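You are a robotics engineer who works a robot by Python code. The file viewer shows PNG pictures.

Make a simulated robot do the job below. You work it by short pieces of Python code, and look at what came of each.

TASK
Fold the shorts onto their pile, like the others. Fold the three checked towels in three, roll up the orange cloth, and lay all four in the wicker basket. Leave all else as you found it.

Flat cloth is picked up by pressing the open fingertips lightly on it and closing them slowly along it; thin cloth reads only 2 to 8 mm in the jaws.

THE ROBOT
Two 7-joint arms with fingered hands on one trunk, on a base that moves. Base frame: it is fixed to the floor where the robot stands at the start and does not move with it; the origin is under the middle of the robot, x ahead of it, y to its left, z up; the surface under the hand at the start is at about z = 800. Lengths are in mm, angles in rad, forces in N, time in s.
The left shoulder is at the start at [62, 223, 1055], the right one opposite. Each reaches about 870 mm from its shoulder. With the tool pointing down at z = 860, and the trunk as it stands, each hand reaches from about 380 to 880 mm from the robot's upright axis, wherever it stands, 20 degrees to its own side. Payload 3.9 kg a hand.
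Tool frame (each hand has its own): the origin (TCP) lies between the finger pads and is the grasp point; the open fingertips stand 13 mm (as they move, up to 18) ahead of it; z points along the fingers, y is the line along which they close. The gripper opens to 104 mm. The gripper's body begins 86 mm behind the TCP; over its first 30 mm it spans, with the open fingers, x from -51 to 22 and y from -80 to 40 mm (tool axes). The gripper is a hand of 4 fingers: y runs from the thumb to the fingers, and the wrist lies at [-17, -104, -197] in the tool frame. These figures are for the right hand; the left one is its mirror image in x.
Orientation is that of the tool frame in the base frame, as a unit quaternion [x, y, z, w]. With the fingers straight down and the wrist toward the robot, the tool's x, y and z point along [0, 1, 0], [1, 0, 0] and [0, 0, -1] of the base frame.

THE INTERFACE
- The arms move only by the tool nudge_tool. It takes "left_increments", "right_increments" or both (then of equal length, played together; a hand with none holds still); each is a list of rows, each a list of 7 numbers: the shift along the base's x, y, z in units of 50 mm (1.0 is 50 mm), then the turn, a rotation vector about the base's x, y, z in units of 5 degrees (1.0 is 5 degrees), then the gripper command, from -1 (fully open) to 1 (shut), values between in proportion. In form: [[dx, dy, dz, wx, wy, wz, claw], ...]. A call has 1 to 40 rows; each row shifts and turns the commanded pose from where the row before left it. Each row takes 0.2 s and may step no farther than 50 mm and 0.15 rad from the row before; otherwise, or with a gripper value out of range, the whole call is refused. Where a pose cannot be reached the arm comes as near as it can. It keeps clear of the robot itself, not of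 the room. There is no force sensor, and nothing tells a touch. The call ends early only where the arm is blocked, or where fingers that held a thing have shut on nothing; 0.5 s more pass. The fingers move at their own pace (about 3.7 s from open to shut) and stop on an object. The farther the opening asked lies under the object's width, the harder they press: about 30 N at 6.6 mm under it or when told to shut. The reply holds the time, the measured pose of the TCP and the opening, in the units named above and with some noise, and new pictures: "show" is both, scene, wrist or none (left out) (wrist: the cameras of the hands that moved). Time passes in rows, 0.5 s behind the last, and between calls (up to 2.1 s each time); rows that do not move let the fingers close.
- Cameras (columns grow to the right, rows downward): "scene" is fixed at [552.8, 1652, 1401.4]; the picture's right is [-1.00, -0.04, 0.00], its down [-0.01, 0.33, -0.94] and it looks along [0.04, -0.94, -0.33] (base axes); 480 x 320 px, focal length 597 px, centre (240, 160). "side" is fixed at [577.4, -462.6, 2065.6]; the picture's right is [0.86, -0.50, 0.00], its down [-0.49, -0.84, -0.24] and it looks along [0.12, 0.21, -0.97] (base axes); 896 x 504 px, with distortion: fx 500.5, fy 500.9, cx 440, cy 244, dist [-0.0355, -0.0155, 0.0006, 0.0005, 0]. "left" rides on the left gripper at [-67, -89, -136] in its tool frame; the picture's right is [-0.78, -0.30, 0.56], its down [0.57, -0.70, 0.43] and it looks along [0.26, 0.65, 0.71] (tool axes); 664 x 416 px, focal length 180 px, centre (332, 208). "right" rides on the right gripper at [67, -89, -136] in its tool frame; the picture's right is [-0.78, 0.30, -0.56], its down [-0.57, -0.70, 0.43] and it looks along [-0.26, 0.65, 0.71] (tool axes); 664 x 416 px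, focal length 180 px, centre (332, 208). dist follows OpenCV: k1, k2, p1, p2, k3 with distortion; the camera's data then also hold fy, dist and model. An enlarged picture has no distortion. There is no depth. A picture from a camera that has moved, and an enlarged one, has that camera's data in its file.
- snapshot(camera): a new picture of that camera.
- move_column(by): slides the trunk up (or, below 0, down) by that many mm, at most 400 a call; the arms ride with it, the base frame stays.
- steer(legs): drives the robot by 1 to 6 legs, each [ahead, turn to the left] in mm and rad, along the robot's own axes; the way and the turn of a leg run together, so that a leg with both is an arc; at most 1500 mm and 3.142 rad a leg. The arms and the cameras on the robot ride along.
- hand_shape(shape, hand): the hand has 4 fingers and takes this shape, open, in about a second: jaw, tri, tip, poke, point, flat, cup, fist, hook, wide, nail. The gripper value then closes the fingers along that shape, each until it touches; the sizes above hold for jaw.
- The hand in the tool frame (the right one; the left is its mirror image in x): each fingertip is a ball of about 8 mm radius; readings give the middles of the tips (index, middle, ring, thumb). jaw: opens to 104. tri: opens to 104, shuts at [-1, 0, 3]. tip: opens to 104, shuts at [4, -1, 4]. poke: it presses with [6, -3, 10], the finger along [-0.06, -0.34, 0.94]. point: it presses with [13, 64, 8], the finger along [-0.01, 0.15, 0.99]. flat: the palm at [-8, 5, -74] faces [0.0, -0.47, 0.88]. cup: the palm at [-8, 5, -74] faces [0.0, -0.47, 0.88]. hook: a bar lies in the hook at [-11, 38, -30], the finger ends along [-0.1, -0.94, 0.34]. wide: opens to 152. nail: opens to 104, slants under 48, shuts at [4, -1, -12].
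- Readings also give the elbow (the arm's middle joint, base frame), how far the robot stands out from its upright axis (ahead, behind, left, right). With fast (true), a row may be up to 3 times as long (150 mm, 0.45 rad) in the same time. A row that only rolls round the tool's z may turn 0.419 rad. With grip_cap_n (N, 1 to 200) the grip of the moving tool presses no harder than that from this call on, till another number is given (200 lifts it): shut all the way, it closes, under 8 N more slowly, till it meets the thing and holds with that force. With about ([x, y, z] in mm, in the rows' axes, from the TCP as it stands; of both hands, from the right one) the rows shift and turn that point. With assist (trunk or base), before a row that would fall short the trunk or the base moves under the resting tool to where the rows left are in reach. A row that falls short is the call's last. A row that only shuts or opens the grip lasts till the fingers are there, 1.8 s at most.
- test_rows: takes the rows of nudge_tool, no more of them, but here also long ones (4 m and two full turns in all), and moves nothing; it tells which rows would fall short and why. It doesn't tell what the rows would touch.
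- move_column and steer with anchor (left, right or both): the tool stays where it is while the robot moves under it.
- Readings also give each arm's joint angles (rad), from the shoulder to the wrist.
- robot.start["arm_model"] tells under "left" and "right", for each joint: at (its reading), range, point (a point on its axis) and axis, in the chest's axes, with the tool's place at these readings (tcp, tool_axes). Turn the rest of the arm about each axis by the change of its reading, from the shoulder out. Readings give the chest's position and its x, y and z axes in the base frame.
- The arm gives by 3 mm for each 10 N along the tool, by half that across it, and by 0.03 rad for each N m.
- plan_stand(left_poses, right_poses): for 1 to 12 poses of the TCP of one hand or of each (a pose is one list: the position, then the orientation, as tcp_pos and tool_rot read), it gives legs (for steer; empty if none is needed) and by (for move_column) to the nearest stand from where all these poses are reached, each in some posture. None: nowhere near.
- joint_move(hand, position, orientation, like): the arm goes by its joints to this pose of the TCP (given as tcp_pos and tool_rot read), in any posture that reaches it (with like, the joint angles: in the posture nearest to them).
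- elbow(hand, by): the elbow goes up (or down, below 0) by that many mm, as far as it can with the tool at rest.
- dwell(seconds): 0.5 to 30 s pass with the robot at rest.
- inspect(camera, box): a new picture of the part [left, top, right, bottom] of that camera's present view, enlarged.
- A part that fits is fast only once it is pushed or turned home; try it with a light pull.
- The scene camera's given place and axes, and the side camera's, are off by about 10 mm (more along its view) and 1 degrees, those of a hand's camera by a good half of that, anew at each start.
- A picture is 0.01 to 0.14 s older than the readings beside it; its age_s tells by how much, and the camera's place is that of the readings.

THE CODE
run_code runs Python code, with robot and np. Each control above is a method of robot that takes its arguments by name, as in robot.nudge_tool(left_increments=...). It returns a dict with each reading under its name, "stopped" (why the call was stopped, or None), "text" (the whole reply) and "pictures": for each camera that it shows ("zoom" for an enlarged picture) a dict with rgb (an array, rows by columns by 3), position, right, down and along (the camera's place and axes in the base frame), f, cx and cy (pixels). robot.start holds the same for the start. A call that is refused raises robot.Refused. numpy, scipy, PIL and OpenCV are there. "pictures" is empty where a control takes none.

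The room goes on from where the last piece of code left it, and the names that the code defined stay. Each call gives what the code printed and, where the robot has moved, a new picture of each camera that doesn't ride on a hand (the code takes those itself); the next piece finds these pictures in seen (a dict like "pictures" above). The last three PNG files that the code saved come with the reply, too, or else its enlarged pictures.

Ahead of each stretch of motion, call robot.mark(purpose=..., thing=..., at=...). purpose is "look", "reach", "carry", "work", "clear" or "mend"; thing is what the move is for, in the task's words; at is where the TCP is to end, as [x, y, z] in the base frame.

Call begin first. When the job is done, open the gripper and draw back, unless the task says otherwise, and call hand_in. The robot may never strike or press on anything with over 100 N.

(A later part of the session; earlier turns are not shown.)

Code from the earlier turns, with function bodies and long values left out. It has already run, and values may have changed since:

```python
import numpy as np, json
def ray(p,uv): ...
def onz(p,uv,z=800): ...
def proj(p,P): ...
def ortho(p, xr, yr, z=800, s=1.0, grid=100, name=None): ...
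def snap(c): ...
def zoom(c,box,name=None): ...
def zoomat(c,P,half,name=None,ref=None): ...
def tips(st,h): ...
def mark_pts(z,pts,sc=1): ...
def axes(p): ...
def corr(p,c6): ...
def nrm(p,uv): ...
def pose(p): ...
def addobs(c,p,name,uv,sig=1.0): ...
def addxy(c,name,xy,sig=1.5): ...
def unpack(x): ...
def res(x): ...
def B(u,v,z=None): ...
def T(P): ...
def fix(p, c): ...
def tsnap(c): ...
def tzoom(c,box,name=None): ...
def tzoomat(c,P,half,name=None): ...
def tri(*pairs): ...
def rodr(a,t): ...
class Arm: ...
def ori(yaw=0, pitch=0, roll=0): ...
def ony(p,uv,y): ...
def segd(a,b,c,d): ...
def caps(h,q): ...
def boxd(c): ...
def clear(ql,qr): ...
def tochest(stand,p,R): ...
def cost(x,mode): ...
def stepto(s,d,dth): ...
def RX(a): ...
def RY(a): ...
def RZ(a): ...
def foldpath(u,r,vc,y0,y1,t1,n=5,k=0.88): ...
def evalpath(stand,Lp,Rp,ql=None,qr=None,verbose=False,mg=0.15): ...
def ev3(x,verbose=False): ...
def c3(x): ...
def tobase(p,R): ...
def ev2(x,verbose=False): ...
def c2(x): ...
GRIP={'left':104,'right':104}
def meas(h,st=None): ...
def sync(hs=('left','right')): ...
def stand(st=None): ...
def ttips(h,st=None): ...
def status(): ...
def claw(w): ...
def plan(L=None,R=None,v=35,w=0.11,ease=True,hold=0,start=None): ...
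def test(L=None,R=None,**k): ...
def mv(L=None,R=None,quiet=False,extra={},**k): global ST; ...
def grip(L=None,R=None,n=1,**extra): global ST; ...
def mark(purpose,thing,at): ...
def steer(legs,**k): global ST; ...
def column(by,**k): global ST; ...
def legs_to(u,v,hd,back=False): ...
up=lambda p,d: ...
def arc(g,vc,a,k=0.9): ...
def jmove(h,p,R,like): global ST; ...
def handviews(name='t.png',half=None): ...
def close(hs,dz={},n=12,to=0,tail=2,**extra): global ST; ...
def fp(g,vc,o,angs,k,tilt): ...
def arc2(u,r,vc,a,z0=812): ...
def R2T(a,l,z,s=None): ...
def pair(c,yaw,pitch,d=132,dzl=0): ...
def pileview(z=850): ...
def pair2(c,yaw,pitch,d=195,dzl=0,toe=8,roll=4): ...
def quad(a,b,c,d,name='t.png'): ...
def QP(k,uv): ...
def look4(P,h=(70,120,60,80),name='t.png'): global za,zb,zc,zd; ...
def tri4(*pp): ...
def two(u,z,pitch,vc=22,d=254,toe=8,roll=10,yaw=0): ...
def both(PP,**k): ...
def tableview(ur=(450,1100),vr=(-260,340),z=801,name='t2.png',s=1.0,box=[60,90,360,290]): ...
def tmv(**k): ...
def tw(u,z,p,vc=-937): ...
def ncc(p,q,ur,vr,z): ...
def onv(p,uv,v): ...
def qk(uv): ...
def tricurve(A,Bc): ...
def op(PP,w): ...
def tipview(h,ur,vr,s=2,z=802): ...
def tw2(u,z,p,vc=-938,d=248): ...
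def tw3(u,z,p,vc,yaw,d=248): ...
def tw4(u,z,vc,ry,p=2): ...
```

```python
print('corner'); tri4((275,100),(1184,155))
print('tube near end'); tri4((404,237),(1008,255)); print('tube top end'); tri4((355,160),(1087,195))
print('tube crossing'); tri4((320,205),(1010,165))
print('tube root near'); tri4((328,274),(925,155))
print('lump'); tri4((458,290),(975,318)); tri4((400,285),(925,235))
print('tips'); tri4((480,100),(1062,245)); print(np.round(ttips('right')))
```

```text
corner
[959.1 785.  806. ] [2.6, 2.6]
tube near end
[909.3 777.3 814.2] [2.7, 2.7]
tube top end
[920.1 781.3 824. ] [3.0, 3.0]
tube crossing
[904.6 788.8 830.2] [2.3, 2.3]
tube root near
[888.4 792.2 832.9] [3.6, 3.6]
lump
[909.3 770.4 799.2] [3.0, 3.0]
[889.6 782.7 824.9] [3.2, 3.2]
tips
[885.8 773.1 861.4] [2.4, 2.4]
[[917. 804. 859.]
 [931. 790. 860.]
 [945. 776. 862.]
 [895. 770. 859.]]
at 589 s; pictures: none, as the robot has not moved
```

```python
O=ori(45,2,0)
mv(R=[((907,786,824),O,24)],v=14,quiet=True)
ST=robot.nudge_tool(right_increments=[[0,0,0,0,0,0,1.0]]*2); GRIP['right']=0; status(); print(ST['right_fingertips'])
mark('carry','green checked towel',R2T(570,-60,1400))
mv(R=[((903,783,890),ori(44,4,0),0)],v=22)
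look4((905,790,850),(70,90,60,130))
```

```text
t 595.6 stand [ 334.3  512.3   36.  1326. ] stopped None
left [720.1 915.9 964.8] err [ 0.1  0.9 -0.2] rot err 0.3 w 30.0 q [ 0.46  0.94 -1.    2.03  0.22 -0.9   1.19] tipz [965.3 963.2 963.  958.7]
right [908.  786.2 823.3] err [ 1.   0.2 -0.7] rot err 0.3 w 0.0 q [ 0.42  0.41 -0.8   1.32  0.13 -0.8   0.77] tipz [819.7 819.3 823.2 820.7]
[[6.7, 3.4, 3.8], [-10.8, 3.4, 4.1], [-29.0, 0.9, 0.0], [-2.6, -1.7, 2.5]]
t 597.2 stand [ 334.3  512.2   36.  1326. ] stopped None
left [720.1 915.9 964.8] err [ 0.1  0.9 -0.2] rot err 0.3 w 30.0 q [ 0.46  0.94 -1.    2.03  0.22 -0.9   1.19] tipz [965.3 963.2 963.  958.7]
right [904.  782.8 889.1] err [ 1.  -0.2 -0.9] rot err 0.3 w 0.0 q [ 0.39  0.48 -0.74  1.56  0.14 -0.97  0.77] tipz [885.9 886.1 889.6 885.9]
at 597 s; pictures: scene, side, t.png
```

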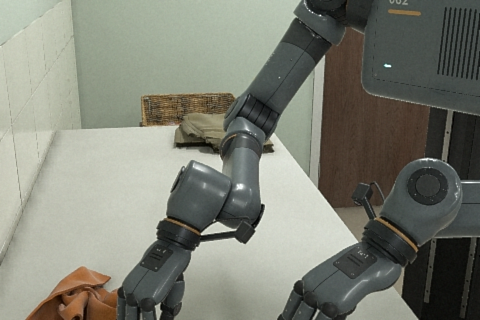

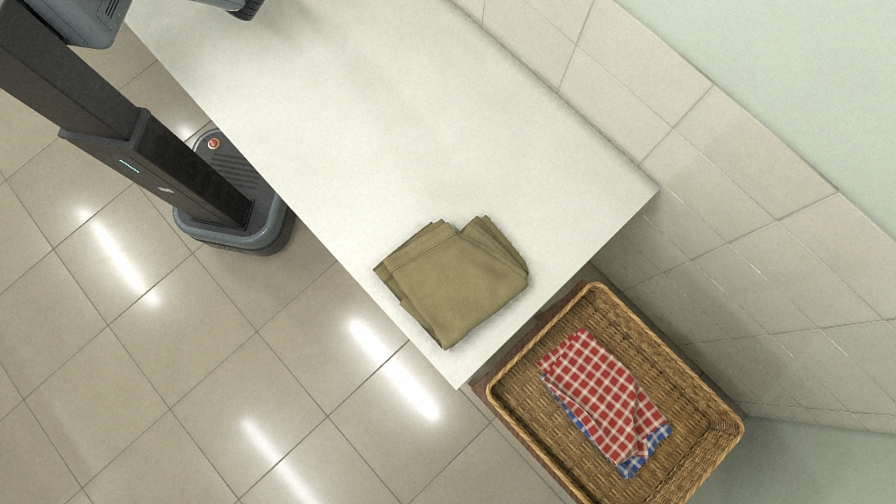

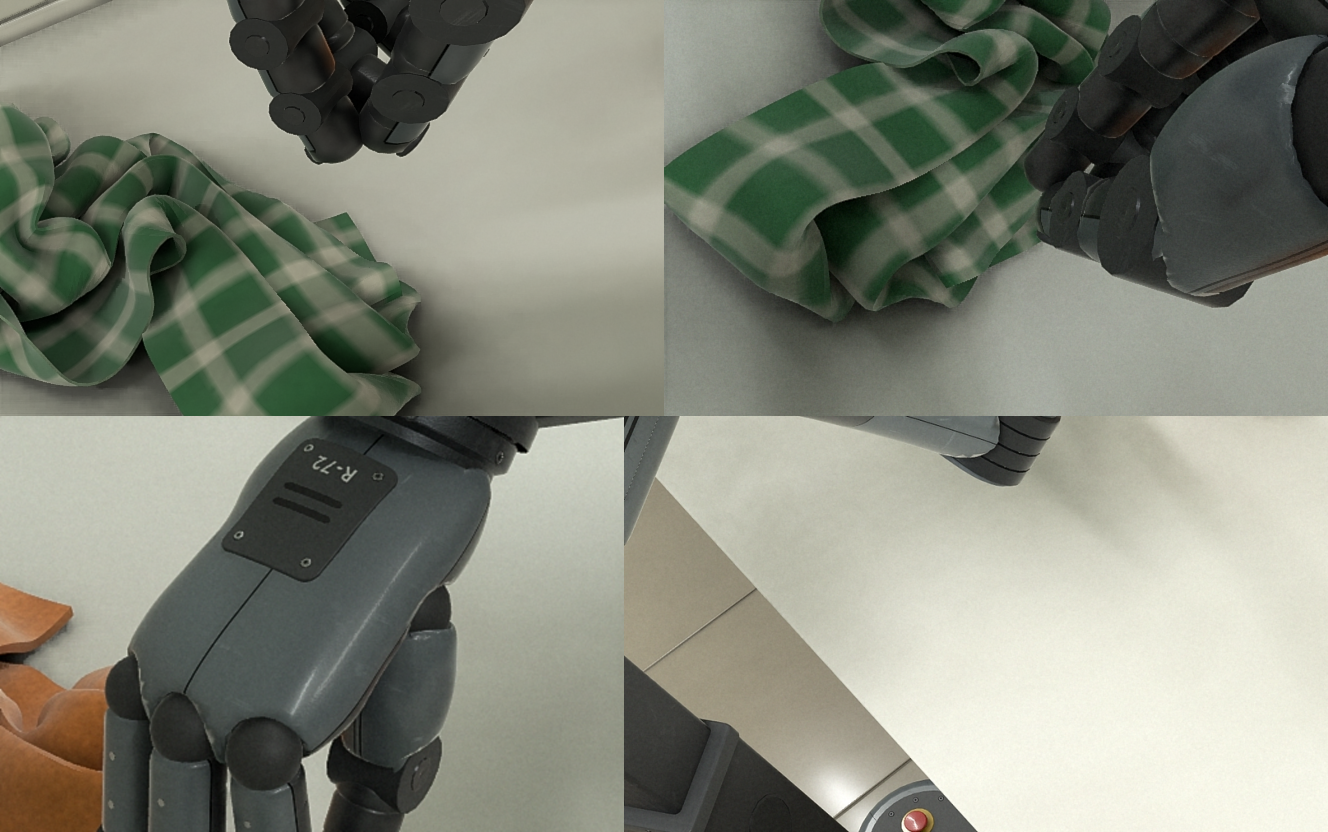

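```python
look4((915,790,815),(35,50,60,130))
```

```text
at 597 s; pictures: t.png
```

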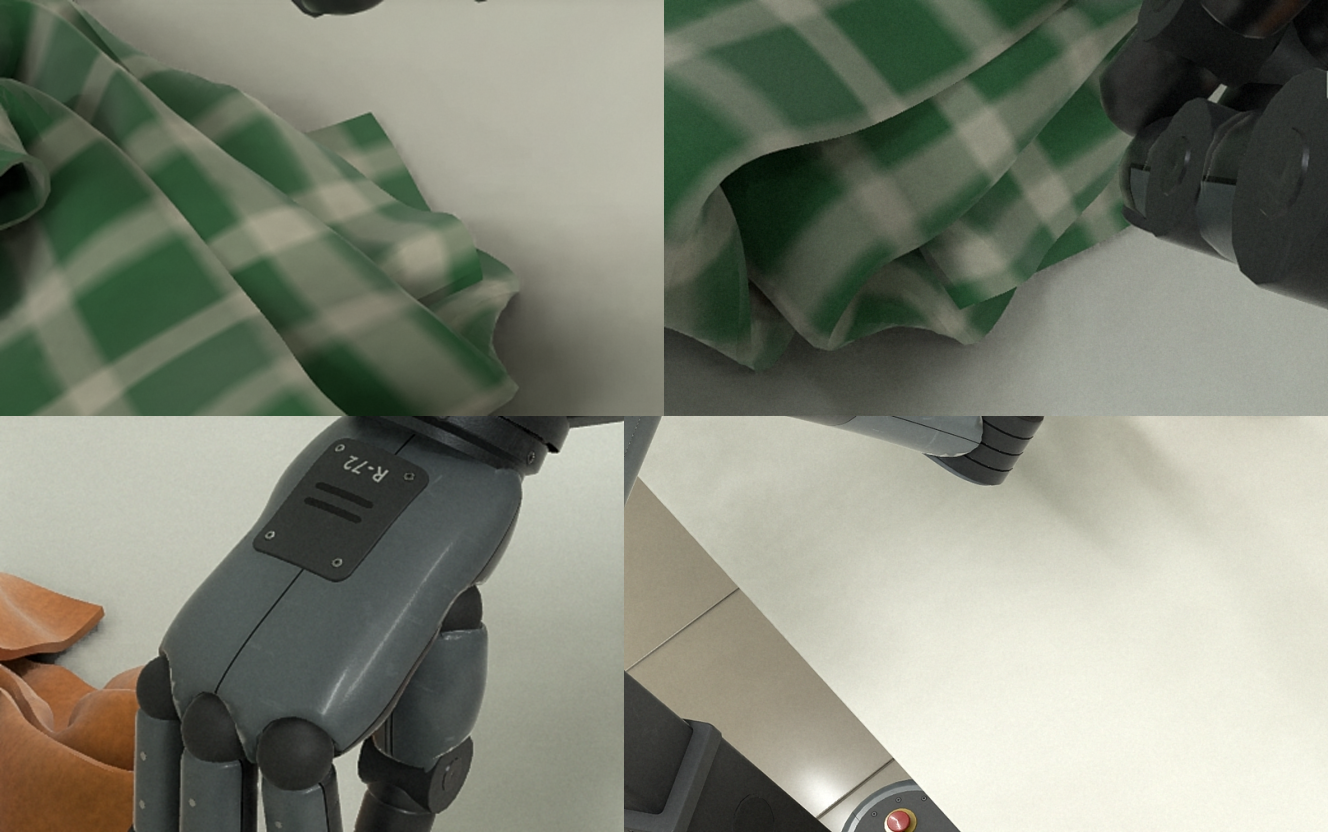

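```python
look4((900,905,820),(55,60,60,130))
```

```text
at 597 s; pictures: t.png
```

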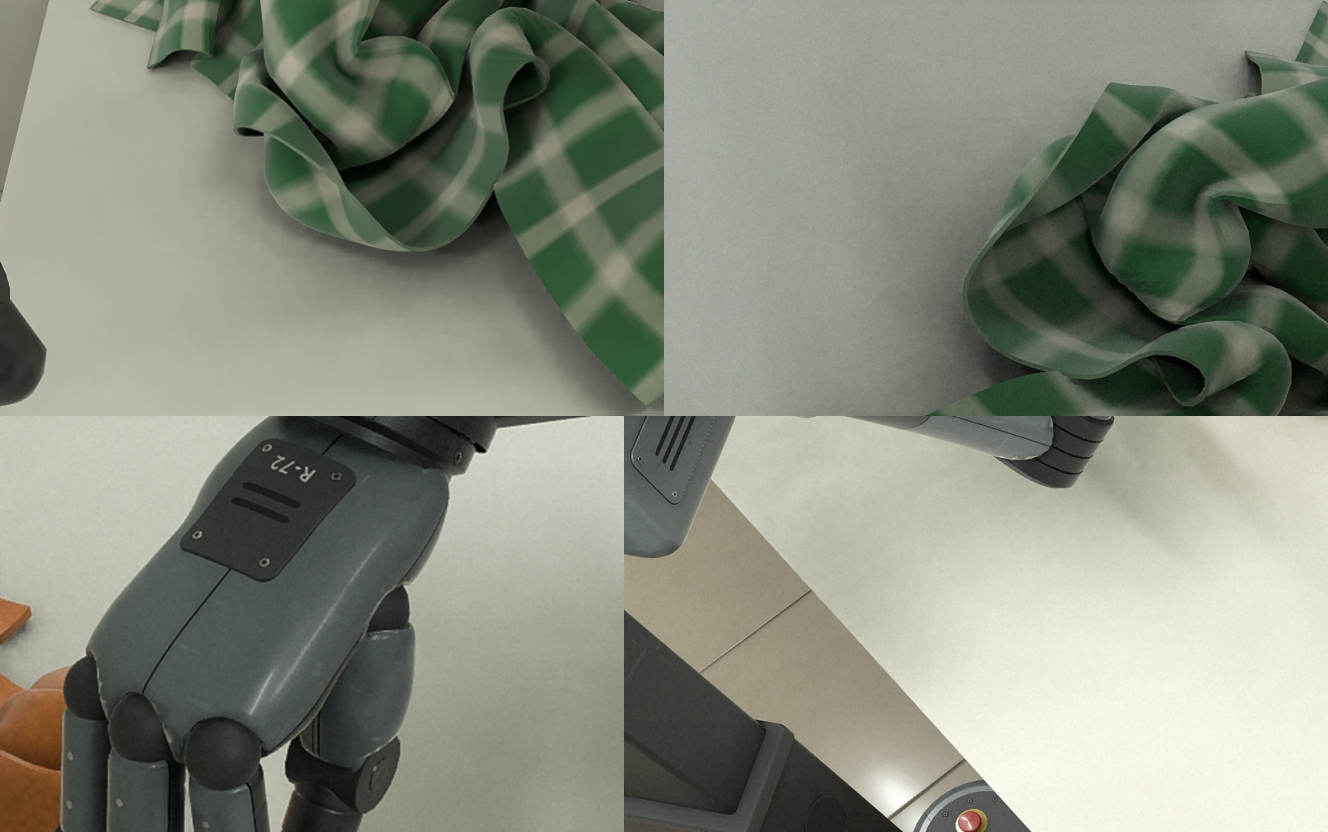

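```python
RE=[(1108,85),(1085,125),(1050,180),(1010,225),(975,265),(965,300),(980,338),(1010,360),(1060,372),(1105,376),(1150,355)]
col=tricurve([(268,133),(310,160),(345,190),(372,220),(400,242),(425,250),(455,238),(485,205),(503,160),(503,110)],RE)
print('inner lump'); tri4((350,130),(1115,235)); tri4((450,100),(1180,318))
print('collar base'); tri4((290,198),(1020,200)); tri4((430,185),(1045,240))
```

```text
(268, 133) [922. 920. 842.] [0.1, 0.1] [1089.  118.]
(310, 160) [911. 908. 835.] [0.1, 0.1] [1057.  169.]
(345, 190) [901. 899. 828.] [0.1, 0.1] [1020.  214.]
(372, 220) [893. 893. 820.] [0.1, 0.1] [986. 253.]
(400, 242) [890. 887. 811.] [0.0, 0.0] [967. 294.]
(425, 250) [896. 882. 798.] [0.0, 0.0] [979. 335.]
(455, 238) [900. 873. 797.] [1.5, 1.5] [1007.  358.]
(485, 205) [887. 860. 824.] [1.2, 1.2] [1010.  360.]
(503, 160) [862. 849. 865.] [0.0, 0.0] [974. 324.]
(503, 110) [852. 845. 891.] [0.0, 0.0] [975. 266.]
inner lump
[930.8 896.7 824. ] [1.4, 1.4]
[936.5 866.1 824.8] [2.2, 2.2]
collar base
[917.3 920.3 809.7] [3.7, 3.7]
[887.5 874.2 844.9] [7.1, 7.1]
at 597 s; pictures: none, as the robot has not moved
```

```python
mark('mend','green checked towel',(908,785,812))
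O=ori(45,3,0)
mv(R=[((907,784,868),O,38),((908,785,850),O,38)],v=6,ease=False,quiet=True)
mv(R=[((908,785,811),O,38)],v=14)
print(np.round(ttips('right'),1))
ST=robot.nudge_tool(right_increments=[[0,0,0,0,0,0,1.0]]*2,grip_cap_n=14); GRIP['right']=0; status(); print(ST['right_fingertips'])
look4((908,785,815),(40,60,60,130))
```

```text
t 600.5 stand [ 333.3  511.4   36.  1326.2] stopped None
left [719.7 915.5 965.5] err [-0.3  0.5  0.5] rot err 0.2 w 30.0 q [ 0.46  0.94 -1.    2.03  0.22 -0.9   1.19] tipz [966.  963.9 963.8 959.4]
right [908.9 785.7 814. ] err [0.9 0.7 3. ] rot err 0.4 w 36.4 q [ 0.41  0.4  -0.8   1.28  0.1  -0.75  0.79] tipz [812.1 811.5 815.5 809.9]
[[921.  810.6 812.1]
 [935.9 797.2 811.5]
 [950.4 782.7 815.5]
 [889.4 765.6 809.9]]
t 602.8 stand [ 333.1  511.7   36.  1326.1] stopped None
left [719.7 915.6 965.5] err [-0.3  0.6  0.5] rot err 0.2 w 30.0 q [ 0.46  0.94 -1.    2.03  0.22 -0.9   1.19] tipz [966.  963.9 963.8 959.4]
right [908.8 786.5 814.1] err [0.8 1.5 3.1] rot err 0.5 w 2.5 q [ 0.41  0.39 -0.8   1.28  0.1  -0.75  0.79] tipz [811.  810.6 814.8 810.7]
[[7.6, 16.2, 4.1], [-11.6, 11.5, 4.1], [-29.8, 7.9, -0.4], [-1.0, -5.5, 3.1]]
at 603 s; pictures: scene, side, t.png
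```

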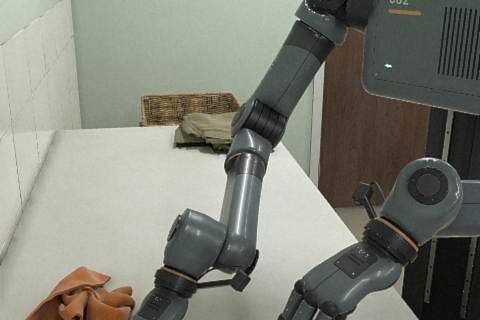

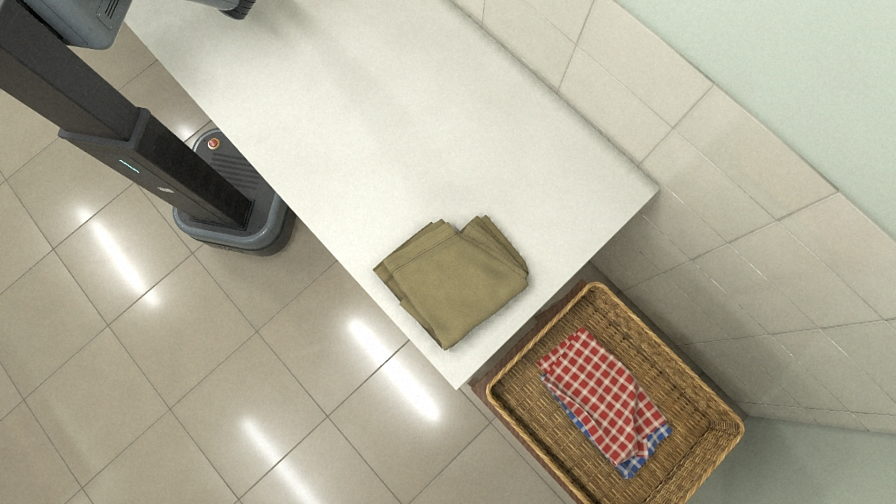

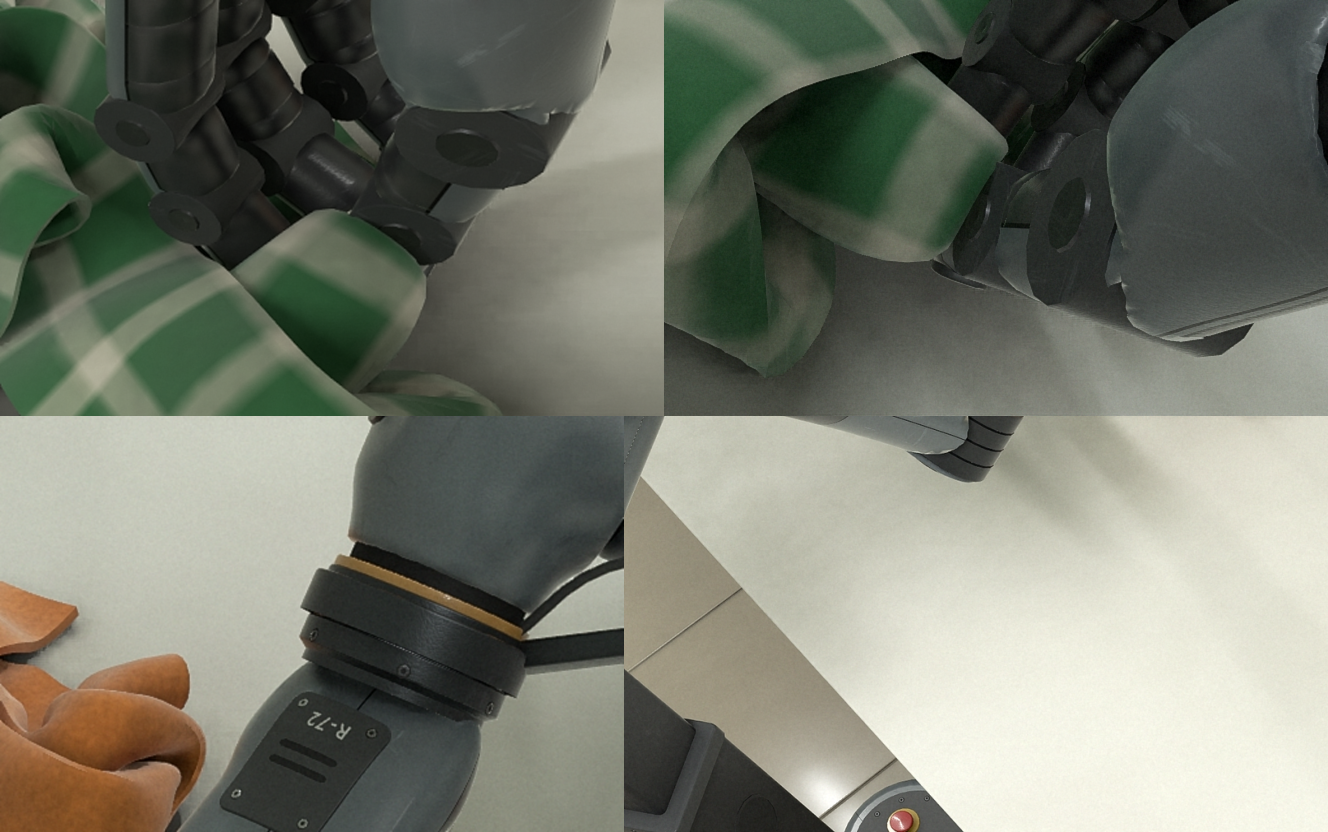

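```python
mark('carry','green checked towel',R2T(570,-50,1405))
ok=mv(R=[((903,787,900),ori(44,4,0),0)],v=28)
print(ST['right_fingertips'])
look4((905,790,860),(70,100,60,130))
```

```text
t 604.2 stand [ 334.2  512.2   36.  1326.3] stopped None
left [720.3 916.  965.1] err [0.3 1.  0.1] rot err 0.3 w 30.0 q [ 0.46  0.94 -1.    2.03  0.22 -0.9   1.19] tipz [965.6 963.5 963.3 959. ]
right [903.6 787.3 899.6] err [ 0.6  0.3 -0.4] rot err 0.3 w 2.5 q [ 0.4   0.47 -0.74  1.57  0.15 -0.99  0.76] tipz [897.4 895.8 900.6 896.6]
[[8.2, 15.0, 3.2], [-11.1, 11.9, 4.6], [-29.8, 7.9, -0.4], [0.1, -3.6, 2.8]]
at 606 s; pictures: scene, side, t.png
```

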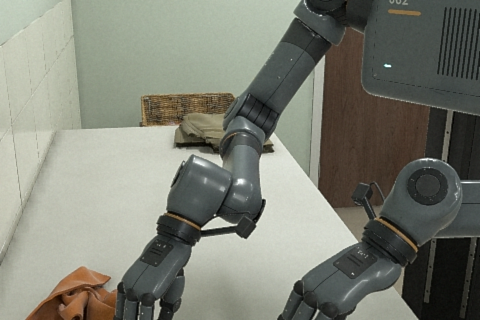

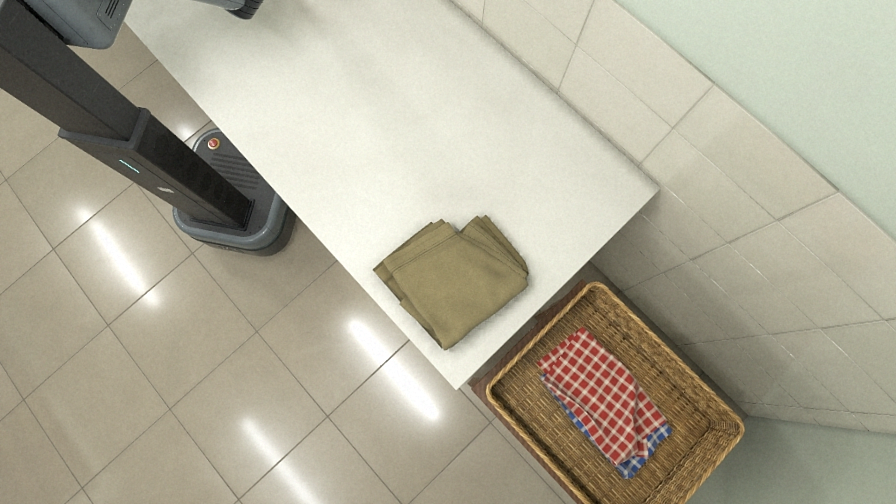

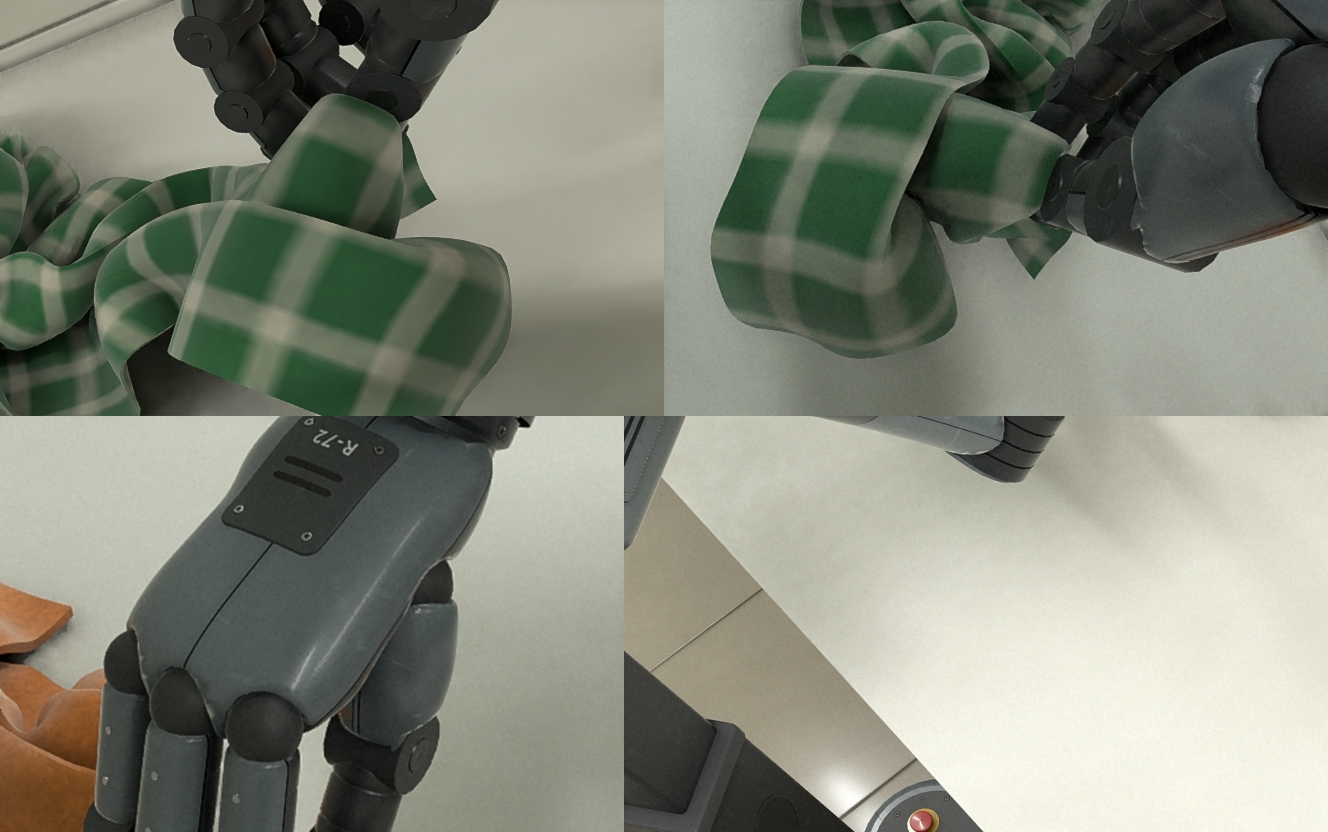

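```python
hd=stand()[2]
Rp=[((895,800,1020),ori(44,8,2),0),(R2T(620,-60,1220),ori(hd+6,15,6),0),(R2T(575,-55,1405),ori(hd+4,22,10),0)]
Lp=[(R2T(520,170,1000),ori(hd-8,6,-25),30),(R2T(520,185,1090),ori(hd-3,3,-60),30),(R2T(530,170,1180),ori(hd+5,0,-88),30)]
ok=tmv(L=Lp,R=Rp,v=38,hold=2)
handviews()
```

```text
18 rows: every row is in reach
left fingertips at the last pose, as now bent (base frame): [[452.0, 1100.0, 1189.0], [452.0, 1101.0, 1169.0], [449.0, 1103.0, 1149.0], [423.0, 1063.0, 1180.0]]
right fingertips at the last pose, as now bent (base frame): [[636.0, 986.0, 1408.0], [650.0, 974.0, 1403.0], [663.0, 959.0, 1402.0], [632.0, 968.0, 1400.0]]
t 612.1 stand [ 334.3  512.4   36.  1326.2] stopped None
left [ 663.3  961.8 1179.4] err [ 0.6  0.3 -0.6] rot err 0.2 w 30.0 q [ 1.03  1.68 -1.63  2.22  1.32  0.59  1.56] tipz [1188.1 1168.7 1148.5 1180. ]
right [ 832.   806.4 1404.1] err [ 0.5  0.4 -0.9] rot err 0.5 w 2.2 q [ 1.08  0.45 -0.33  2.09  0.49 -1.86  0.86] tipz [1408.  1402.1 1402.5 1400.2]
at 612 s; pictures: scene, side, t.png
```

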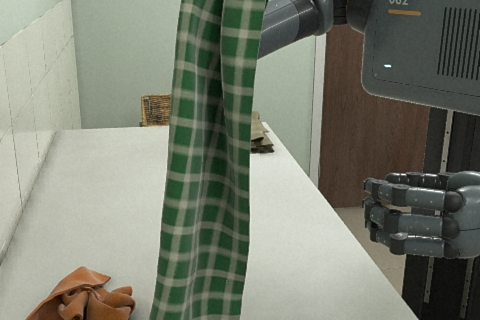

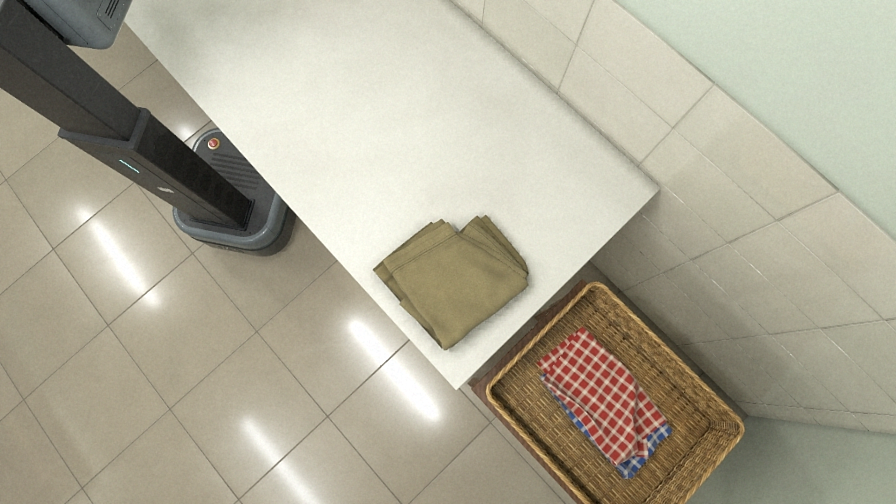

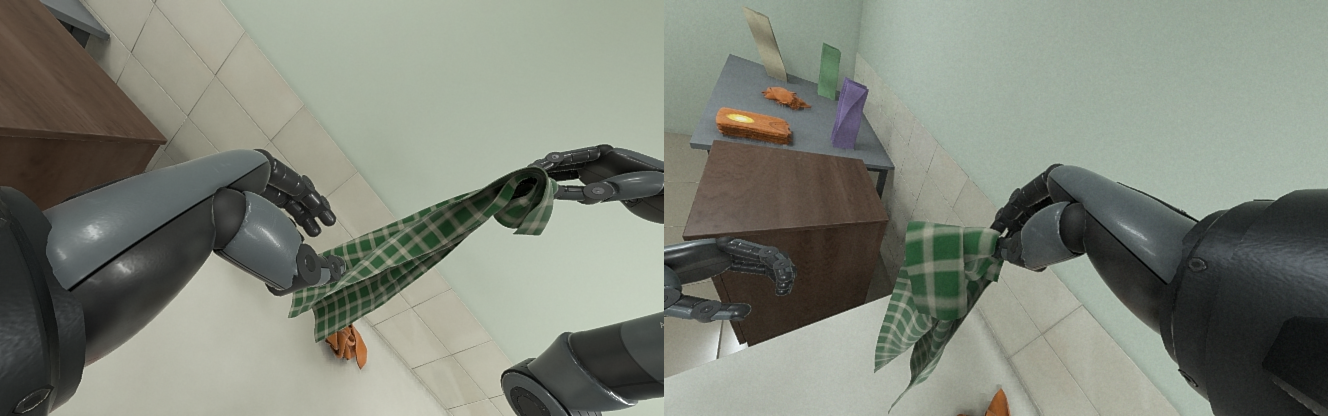

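```python
look4((815,825,1360),(60,90,100,130))
```

```text
at 614 s; pictures: t.png
```

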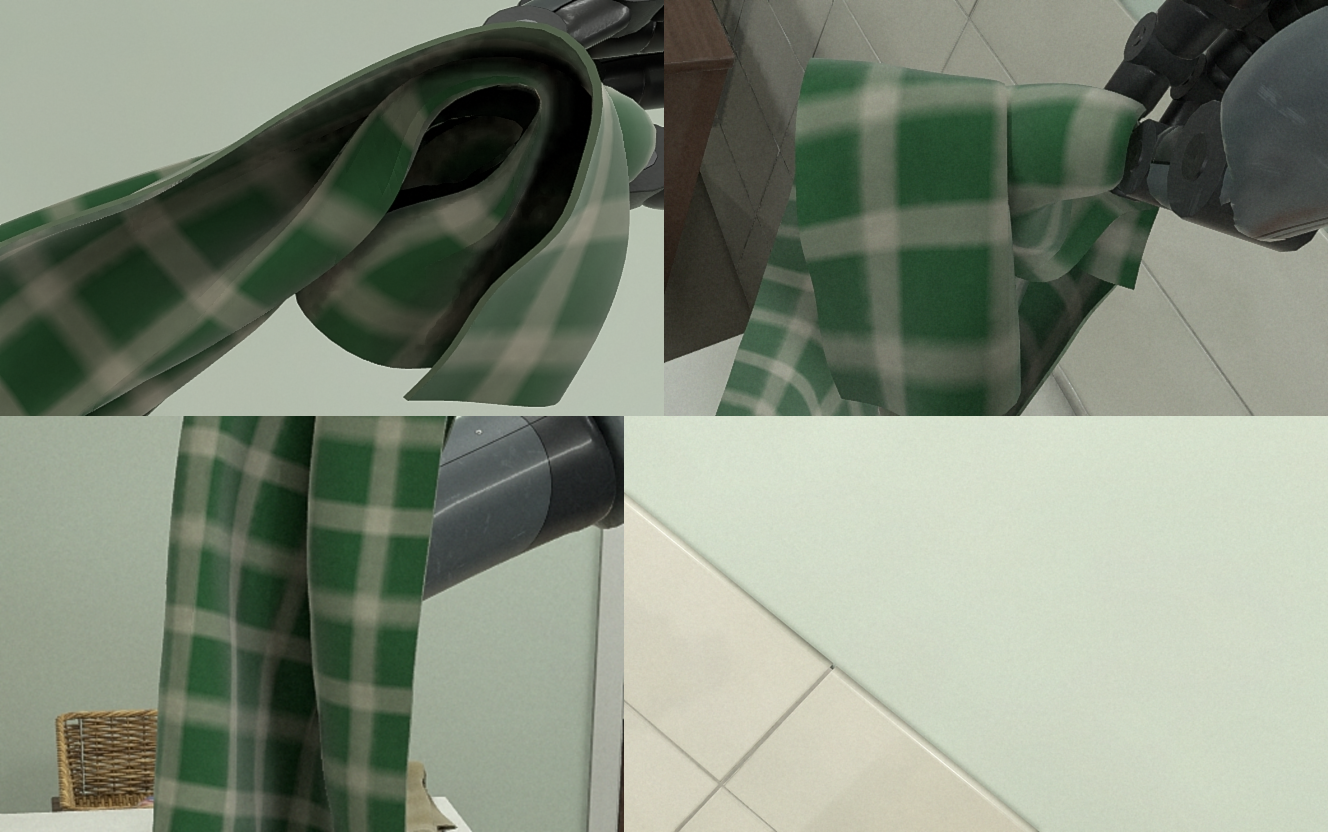

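```python
mark('carry','green checked towel',(765,210,1405))
lg=legs_to(188,265,0,back=True); print(lg); steer(lg)
hd=stand()[2]
for y_,p_,r_ in ((30,10,-45),(50,10,-55),(70,5,-60),(15,15,-35)):
    print(y_,p_,r_,end=' '); test(R=[(R2T(610,-60,1400),ori(hd+y_,p_,r_),0)])
look4(R2T(560,-30,1340),(70,110,100,130))
```

```text
[(0, np.float64(23.366185115518107)), (np.float64(-287.4573810900966), 0), (0, np.float64(-59.39851783908827))]
t 620.5 stand [ 186.2  261.2    0.6 1326. ] stopped None
left [ 715.2  437.2 1179.2] err [0. 0. 0.] rot err 0.0 w 30.0 q [ 1.03  1.68 -1.63  2.22  1.32  0.59  1.56] tipz [1187.9 1168.5 1148.3 1179.8]
right [ 762.6  213.  1403.4] err [0. 0. 0.] rot err 0.0 w 2.2 q [ 1.08  0.45 -0.34  2.09  0.48 -1.86  0.87] tipz [1407.4 1401.5 1402.  1400.3]
30 10 -45 11 rows: every row is in reach
right fingertips at the last pose, as now bent (base frame): [[741.0, 391.0, 1395.0], [747.0, 377.0, 1406.0], [749.0, 365.0, 1422.0], [731.0, 374.0, 1399.0]]
50 10 -55 13 rows: every row is in reach
right fingertips at the last pose, as now bent (base frame): [[737.0, 393.0, 1395.0], [746.0, 382.0, 1408.0], [748.0, 373.0, 1426.0], [732.0, 374.0, 1399.0]]
70 5 -60 15 rows: every row is in reach
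right fingertips at the last pose, as now bent (base frame): [[731.0, 393.0, 1394.0], [742.0, 388.0, 1409.0], [747.0, 381.0, 1427.0], [733.0, 374.0, 1400.0]]
15 15 -35 9 rows: every row is in reach
right fingertips at the last pose, as now bent (base frame): [[743.0, 389.0, 1397.0], [746.0, 372.0, 1406.0], [746.0, 357.0, 1419.0], [730.0, 374.0, 1399.0]]
at 622 s; pictures: scene, side, t.png
```

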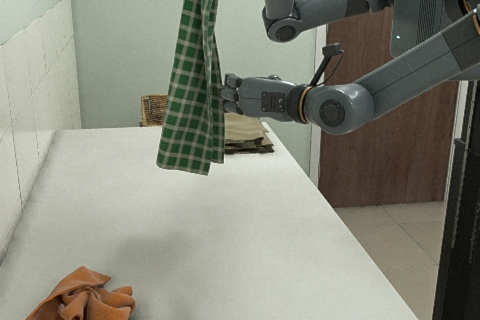

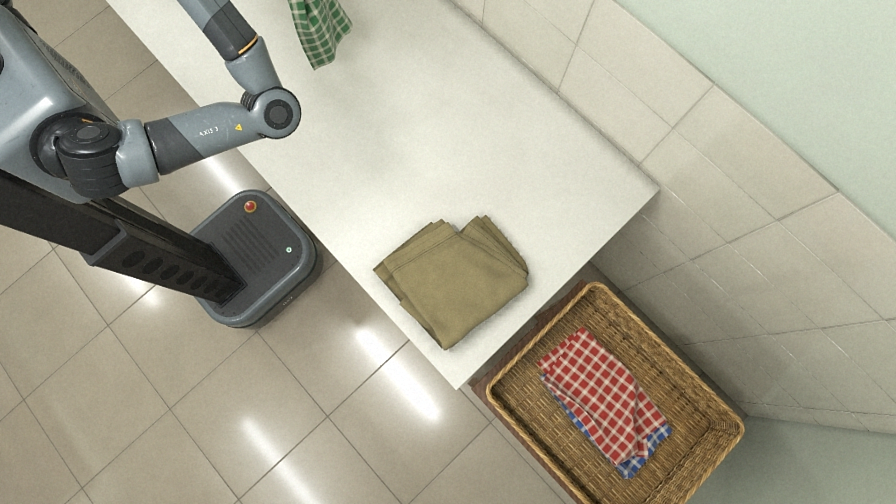

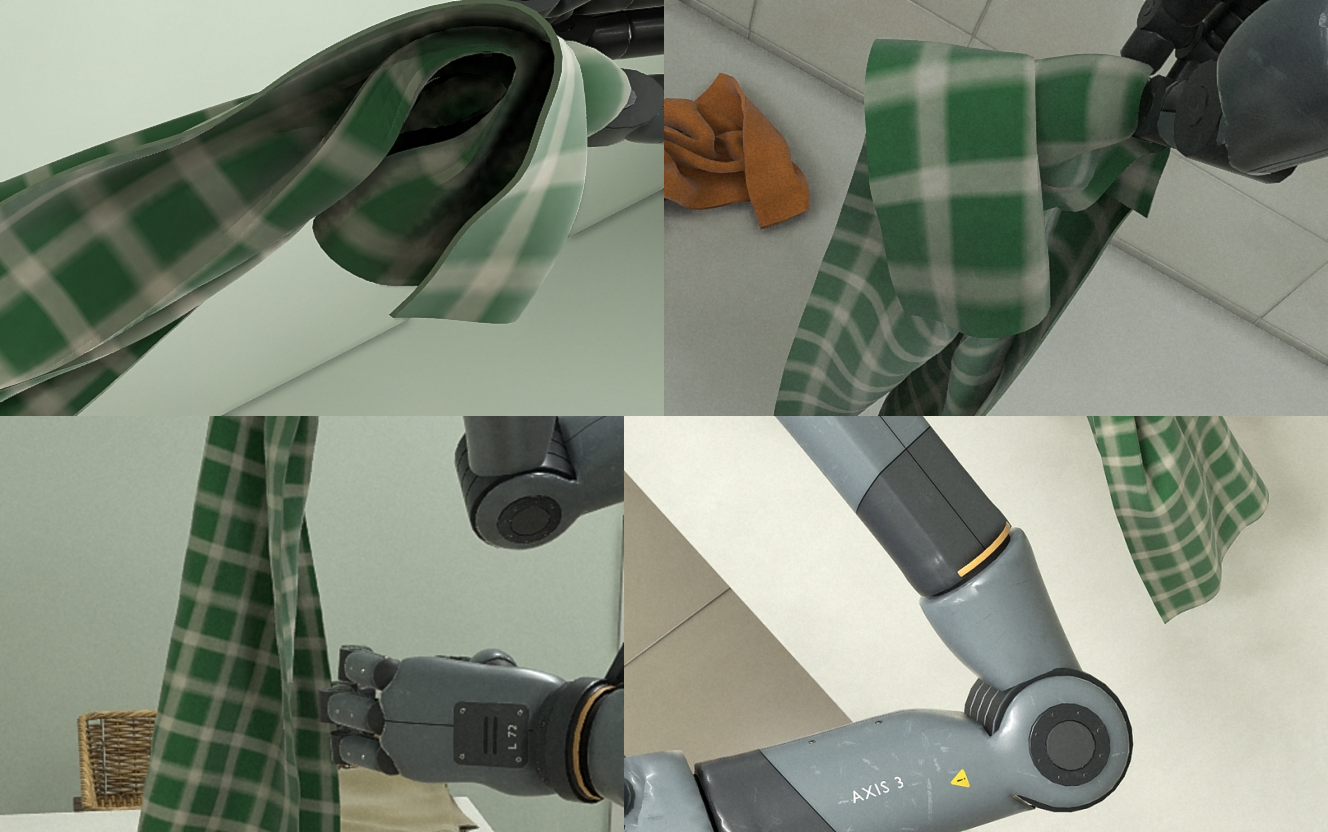

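```python
mark('work','green checked towel',R2T(610,-60,1400))
ok=tmv(R=[(R2T(610,-60,1400),ori(hd+22,10,-52),0)],w=0.14,hold=2)
look4(R2T(590,-40,1310),(90,130,100,130))
```

```text
12 rows: every row is in reach
right fingertips at the last pose, as now bent (base frame): [[743.0, 389.0, 1395.0], [746.0, 375.0, 1408.0], [745.0, 364.0, 1425.0], [730.0, 374.0, 1399.0]]
t 625.1 stand [ 186.3  260.7    0.7 1326. ] stopped None
left [ 715.2  437.  1179.3] err [-0.  -0.2  0.1] rot err 0.0 w 30.0 q [ 1.03  1.68 -1.63  2.22  1.32  0.59  1.56] tipz [1188.  1168.6 1148.4 1179.9]
right [ 796.7  207.  1400.3] err [-0.1 -0.8  0.3] rot err 0.3 w 2.2 q [ 1.45  0.57 -0.91  1.81  0.34 -1.97  0.36] tipz [1395.2 1408.8 1425.1 1398.3]
at 626 s; pictures: scene, side, t.png
```

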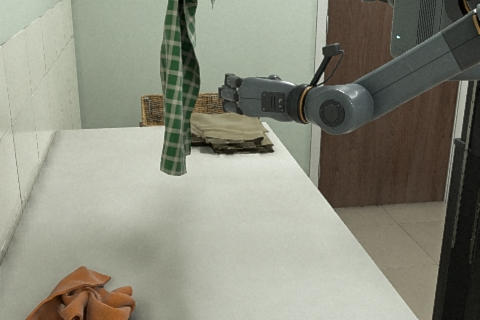

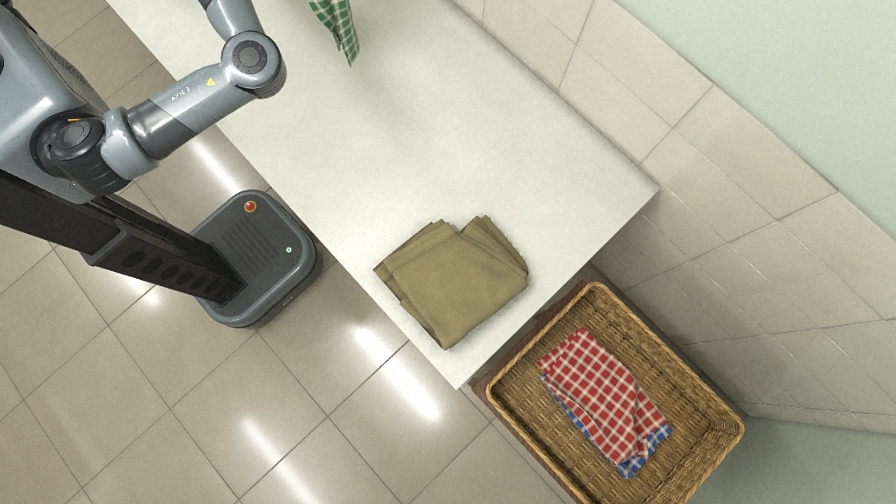

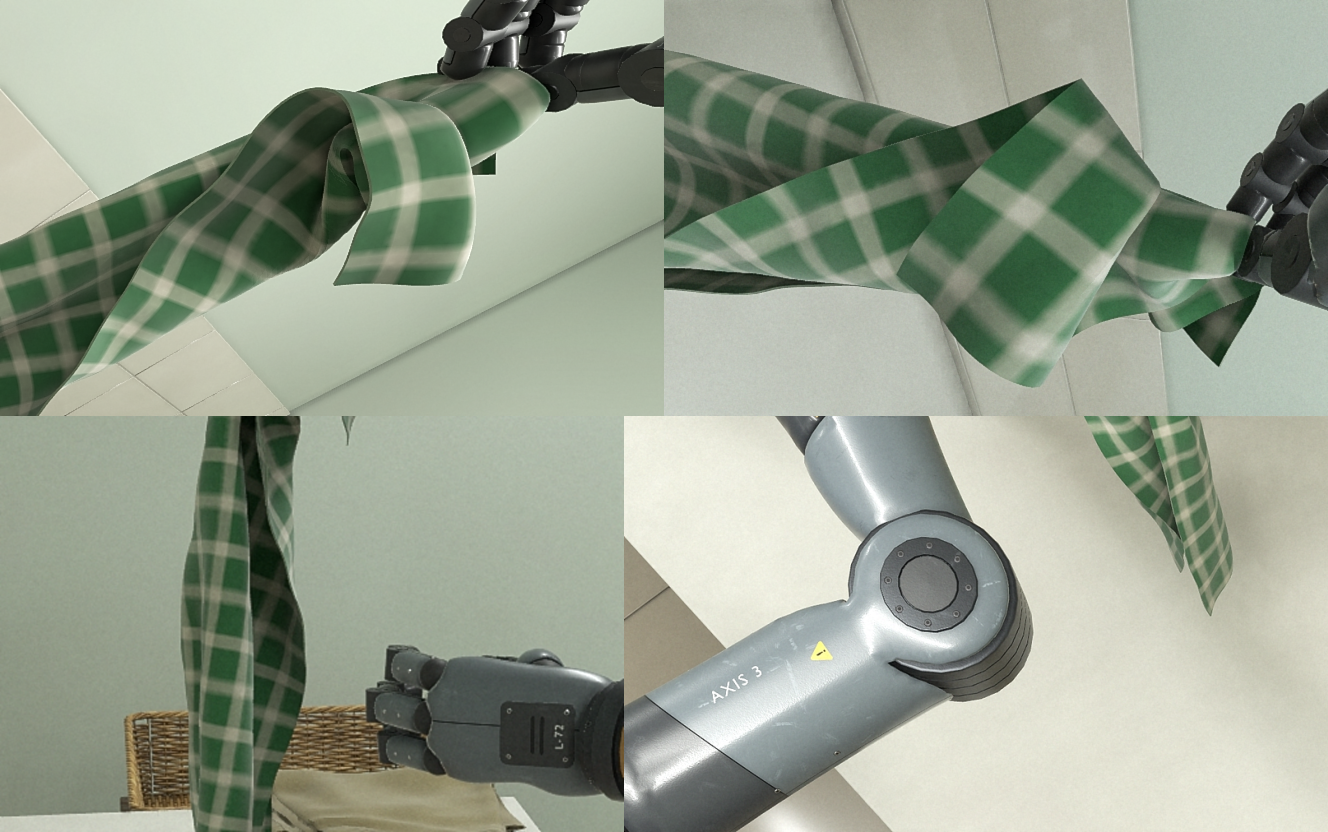

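```python
look4(R2T(590,-40,1330),(70,130,100,130))
```

```text
at 628 s; pictures: t.png
```

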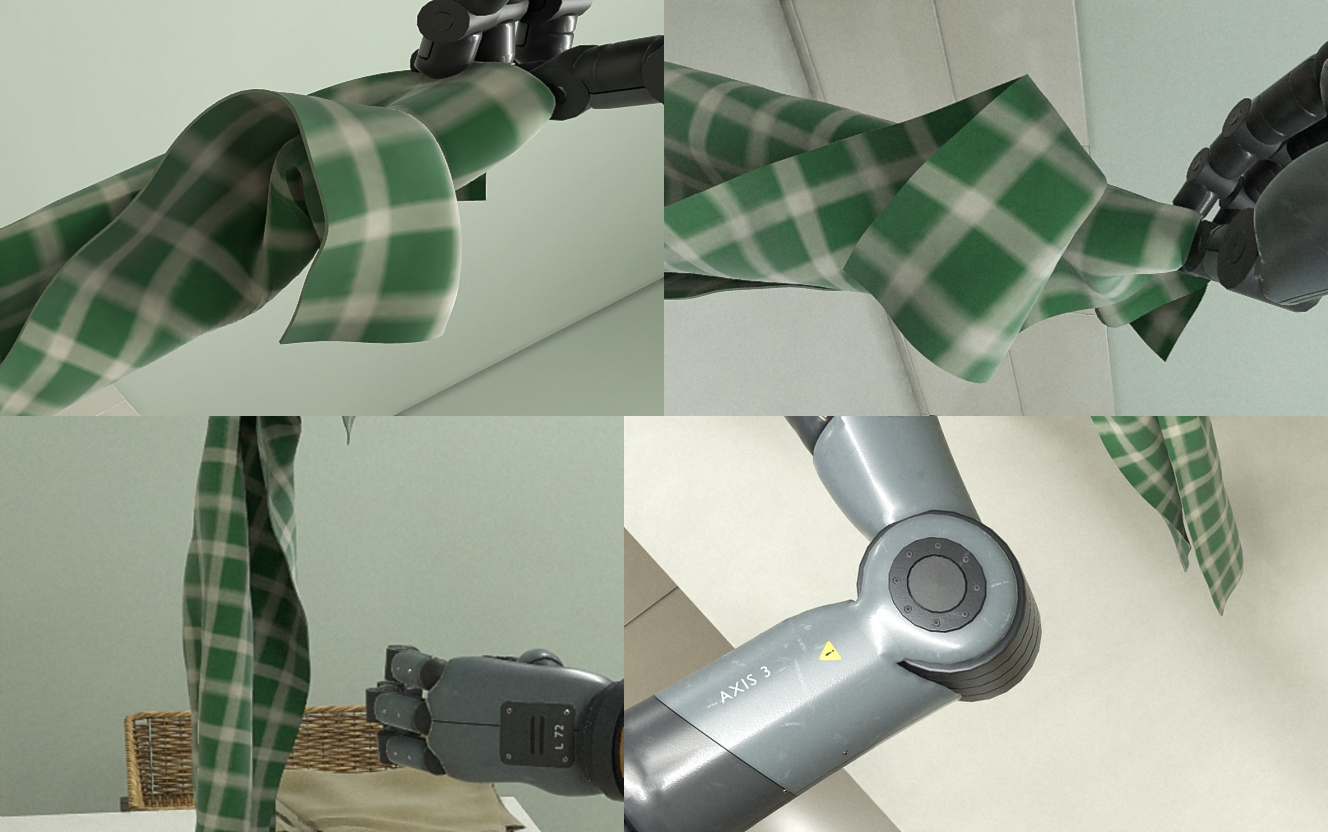

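```python
C_=tri4((280,343),(842,272)); S_=tri4((443,333),(985,381)); X1=tri4((352,322),(908,275)); X2=tri4((378,224),(973,205)); X3=tri4((357,138),(1032,135)); L1=tri4((326,238),(910,170)); L2=tri4((290,97),(1028,75)); A2=tri4((486,200),(1165,361))
e_s=(S_-C_)/np.linalg.norm(S_-C_); e_l=(X2-X1)/np.linalg.norm(X2-X1); n=np.cross(e_s,e_l); print(np.round(e_s,2),np.round(e_l,2),np.round(n,2))
```

```text
[ 751.4  216.7 1289.9] [0.2, 0.2]
[ 743.   183.3 1335.1] [1.5, 1.5]
[ 748.8  217.  1311.9] [2.7, 2.7]
[ 760.8  238.6 1332.6] [0.3, 0.3]
[ 781.4  253.9 1344.1] [0.3, 0.3]
[ 759.4  250.5 1316.3] [0.2, 0.2]
[ 797.7  269.3 1337. ] [0.7, 0.7]
[ 785.3  154.3 1386.4] [0.5, 0.5]
[-0.15 -0.59  0.8 ] [0.37 0.67 0.64] [-0.91  0.39  0.12]
at 628 s; pictures: none, as the robot has not moved
```

```python
P0,R0=meas('right')
Pn,Rn=R2T(610,-75,1405),ori(hd+38,15,0)
G=Rn*R0.inv(); f=lambda X: Pn+G.apply(X-P0)
Cn=f(C_); print(np.round(Cn),np.round(G.apply(e_s),2),np.round(G.apply(e_l),2),np.round(G.apply(n),2))
tgt=Cn+G.apply(e_l)*28+G.apply(e_s)*16; print(np.round(tgt))
hs=np.degrees(np.arctan2(*G.apply(e_s)[[1,0]])); print(hs)
OLg=ori(hs+90,0,-90)
pre=tgt-OLg.apply([0,0,75])
r=test(L=[(pre,OLg,28),(tgt,OLg,28)],R=[(Pn,Rn,0),(Pn,Rn,0)])
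```

```text
[ 702.  241. 1350.] [ 0.41 -0.91  0.08] [0.47 0.22 0.86] [-0.8  -0.31  0.51]
[ 722.  232. 1375.]
-65.7339705483176
13 rows: left hand would fall short: row 10 (row 10: joint 4, 7 at its end (1 is at the shoulder); short by 11.0 mm and 0.017 rad; the last pose is in reach with the trunk moved by 50.0 mm; with assist the robot looks for a place from which the rows are in reach)
left fingertips at the last pose, as now bent (base frame): [[674.0, 395.0, 1384.0], [674.0, 395.0, 1364.0], [672.0, 397.0, 1344.0], [636.0, 368.0, 1375.0]]
right fingertips at the last pose, as now bent (base frame): [[738.0, 379.0, 1406.0], [751.0, 366.0, 1404.0], [763.0, 350.0, 1407.0], [733.0, 361.0, 1402.0]]
at 628 s; pictures: scene, side
```

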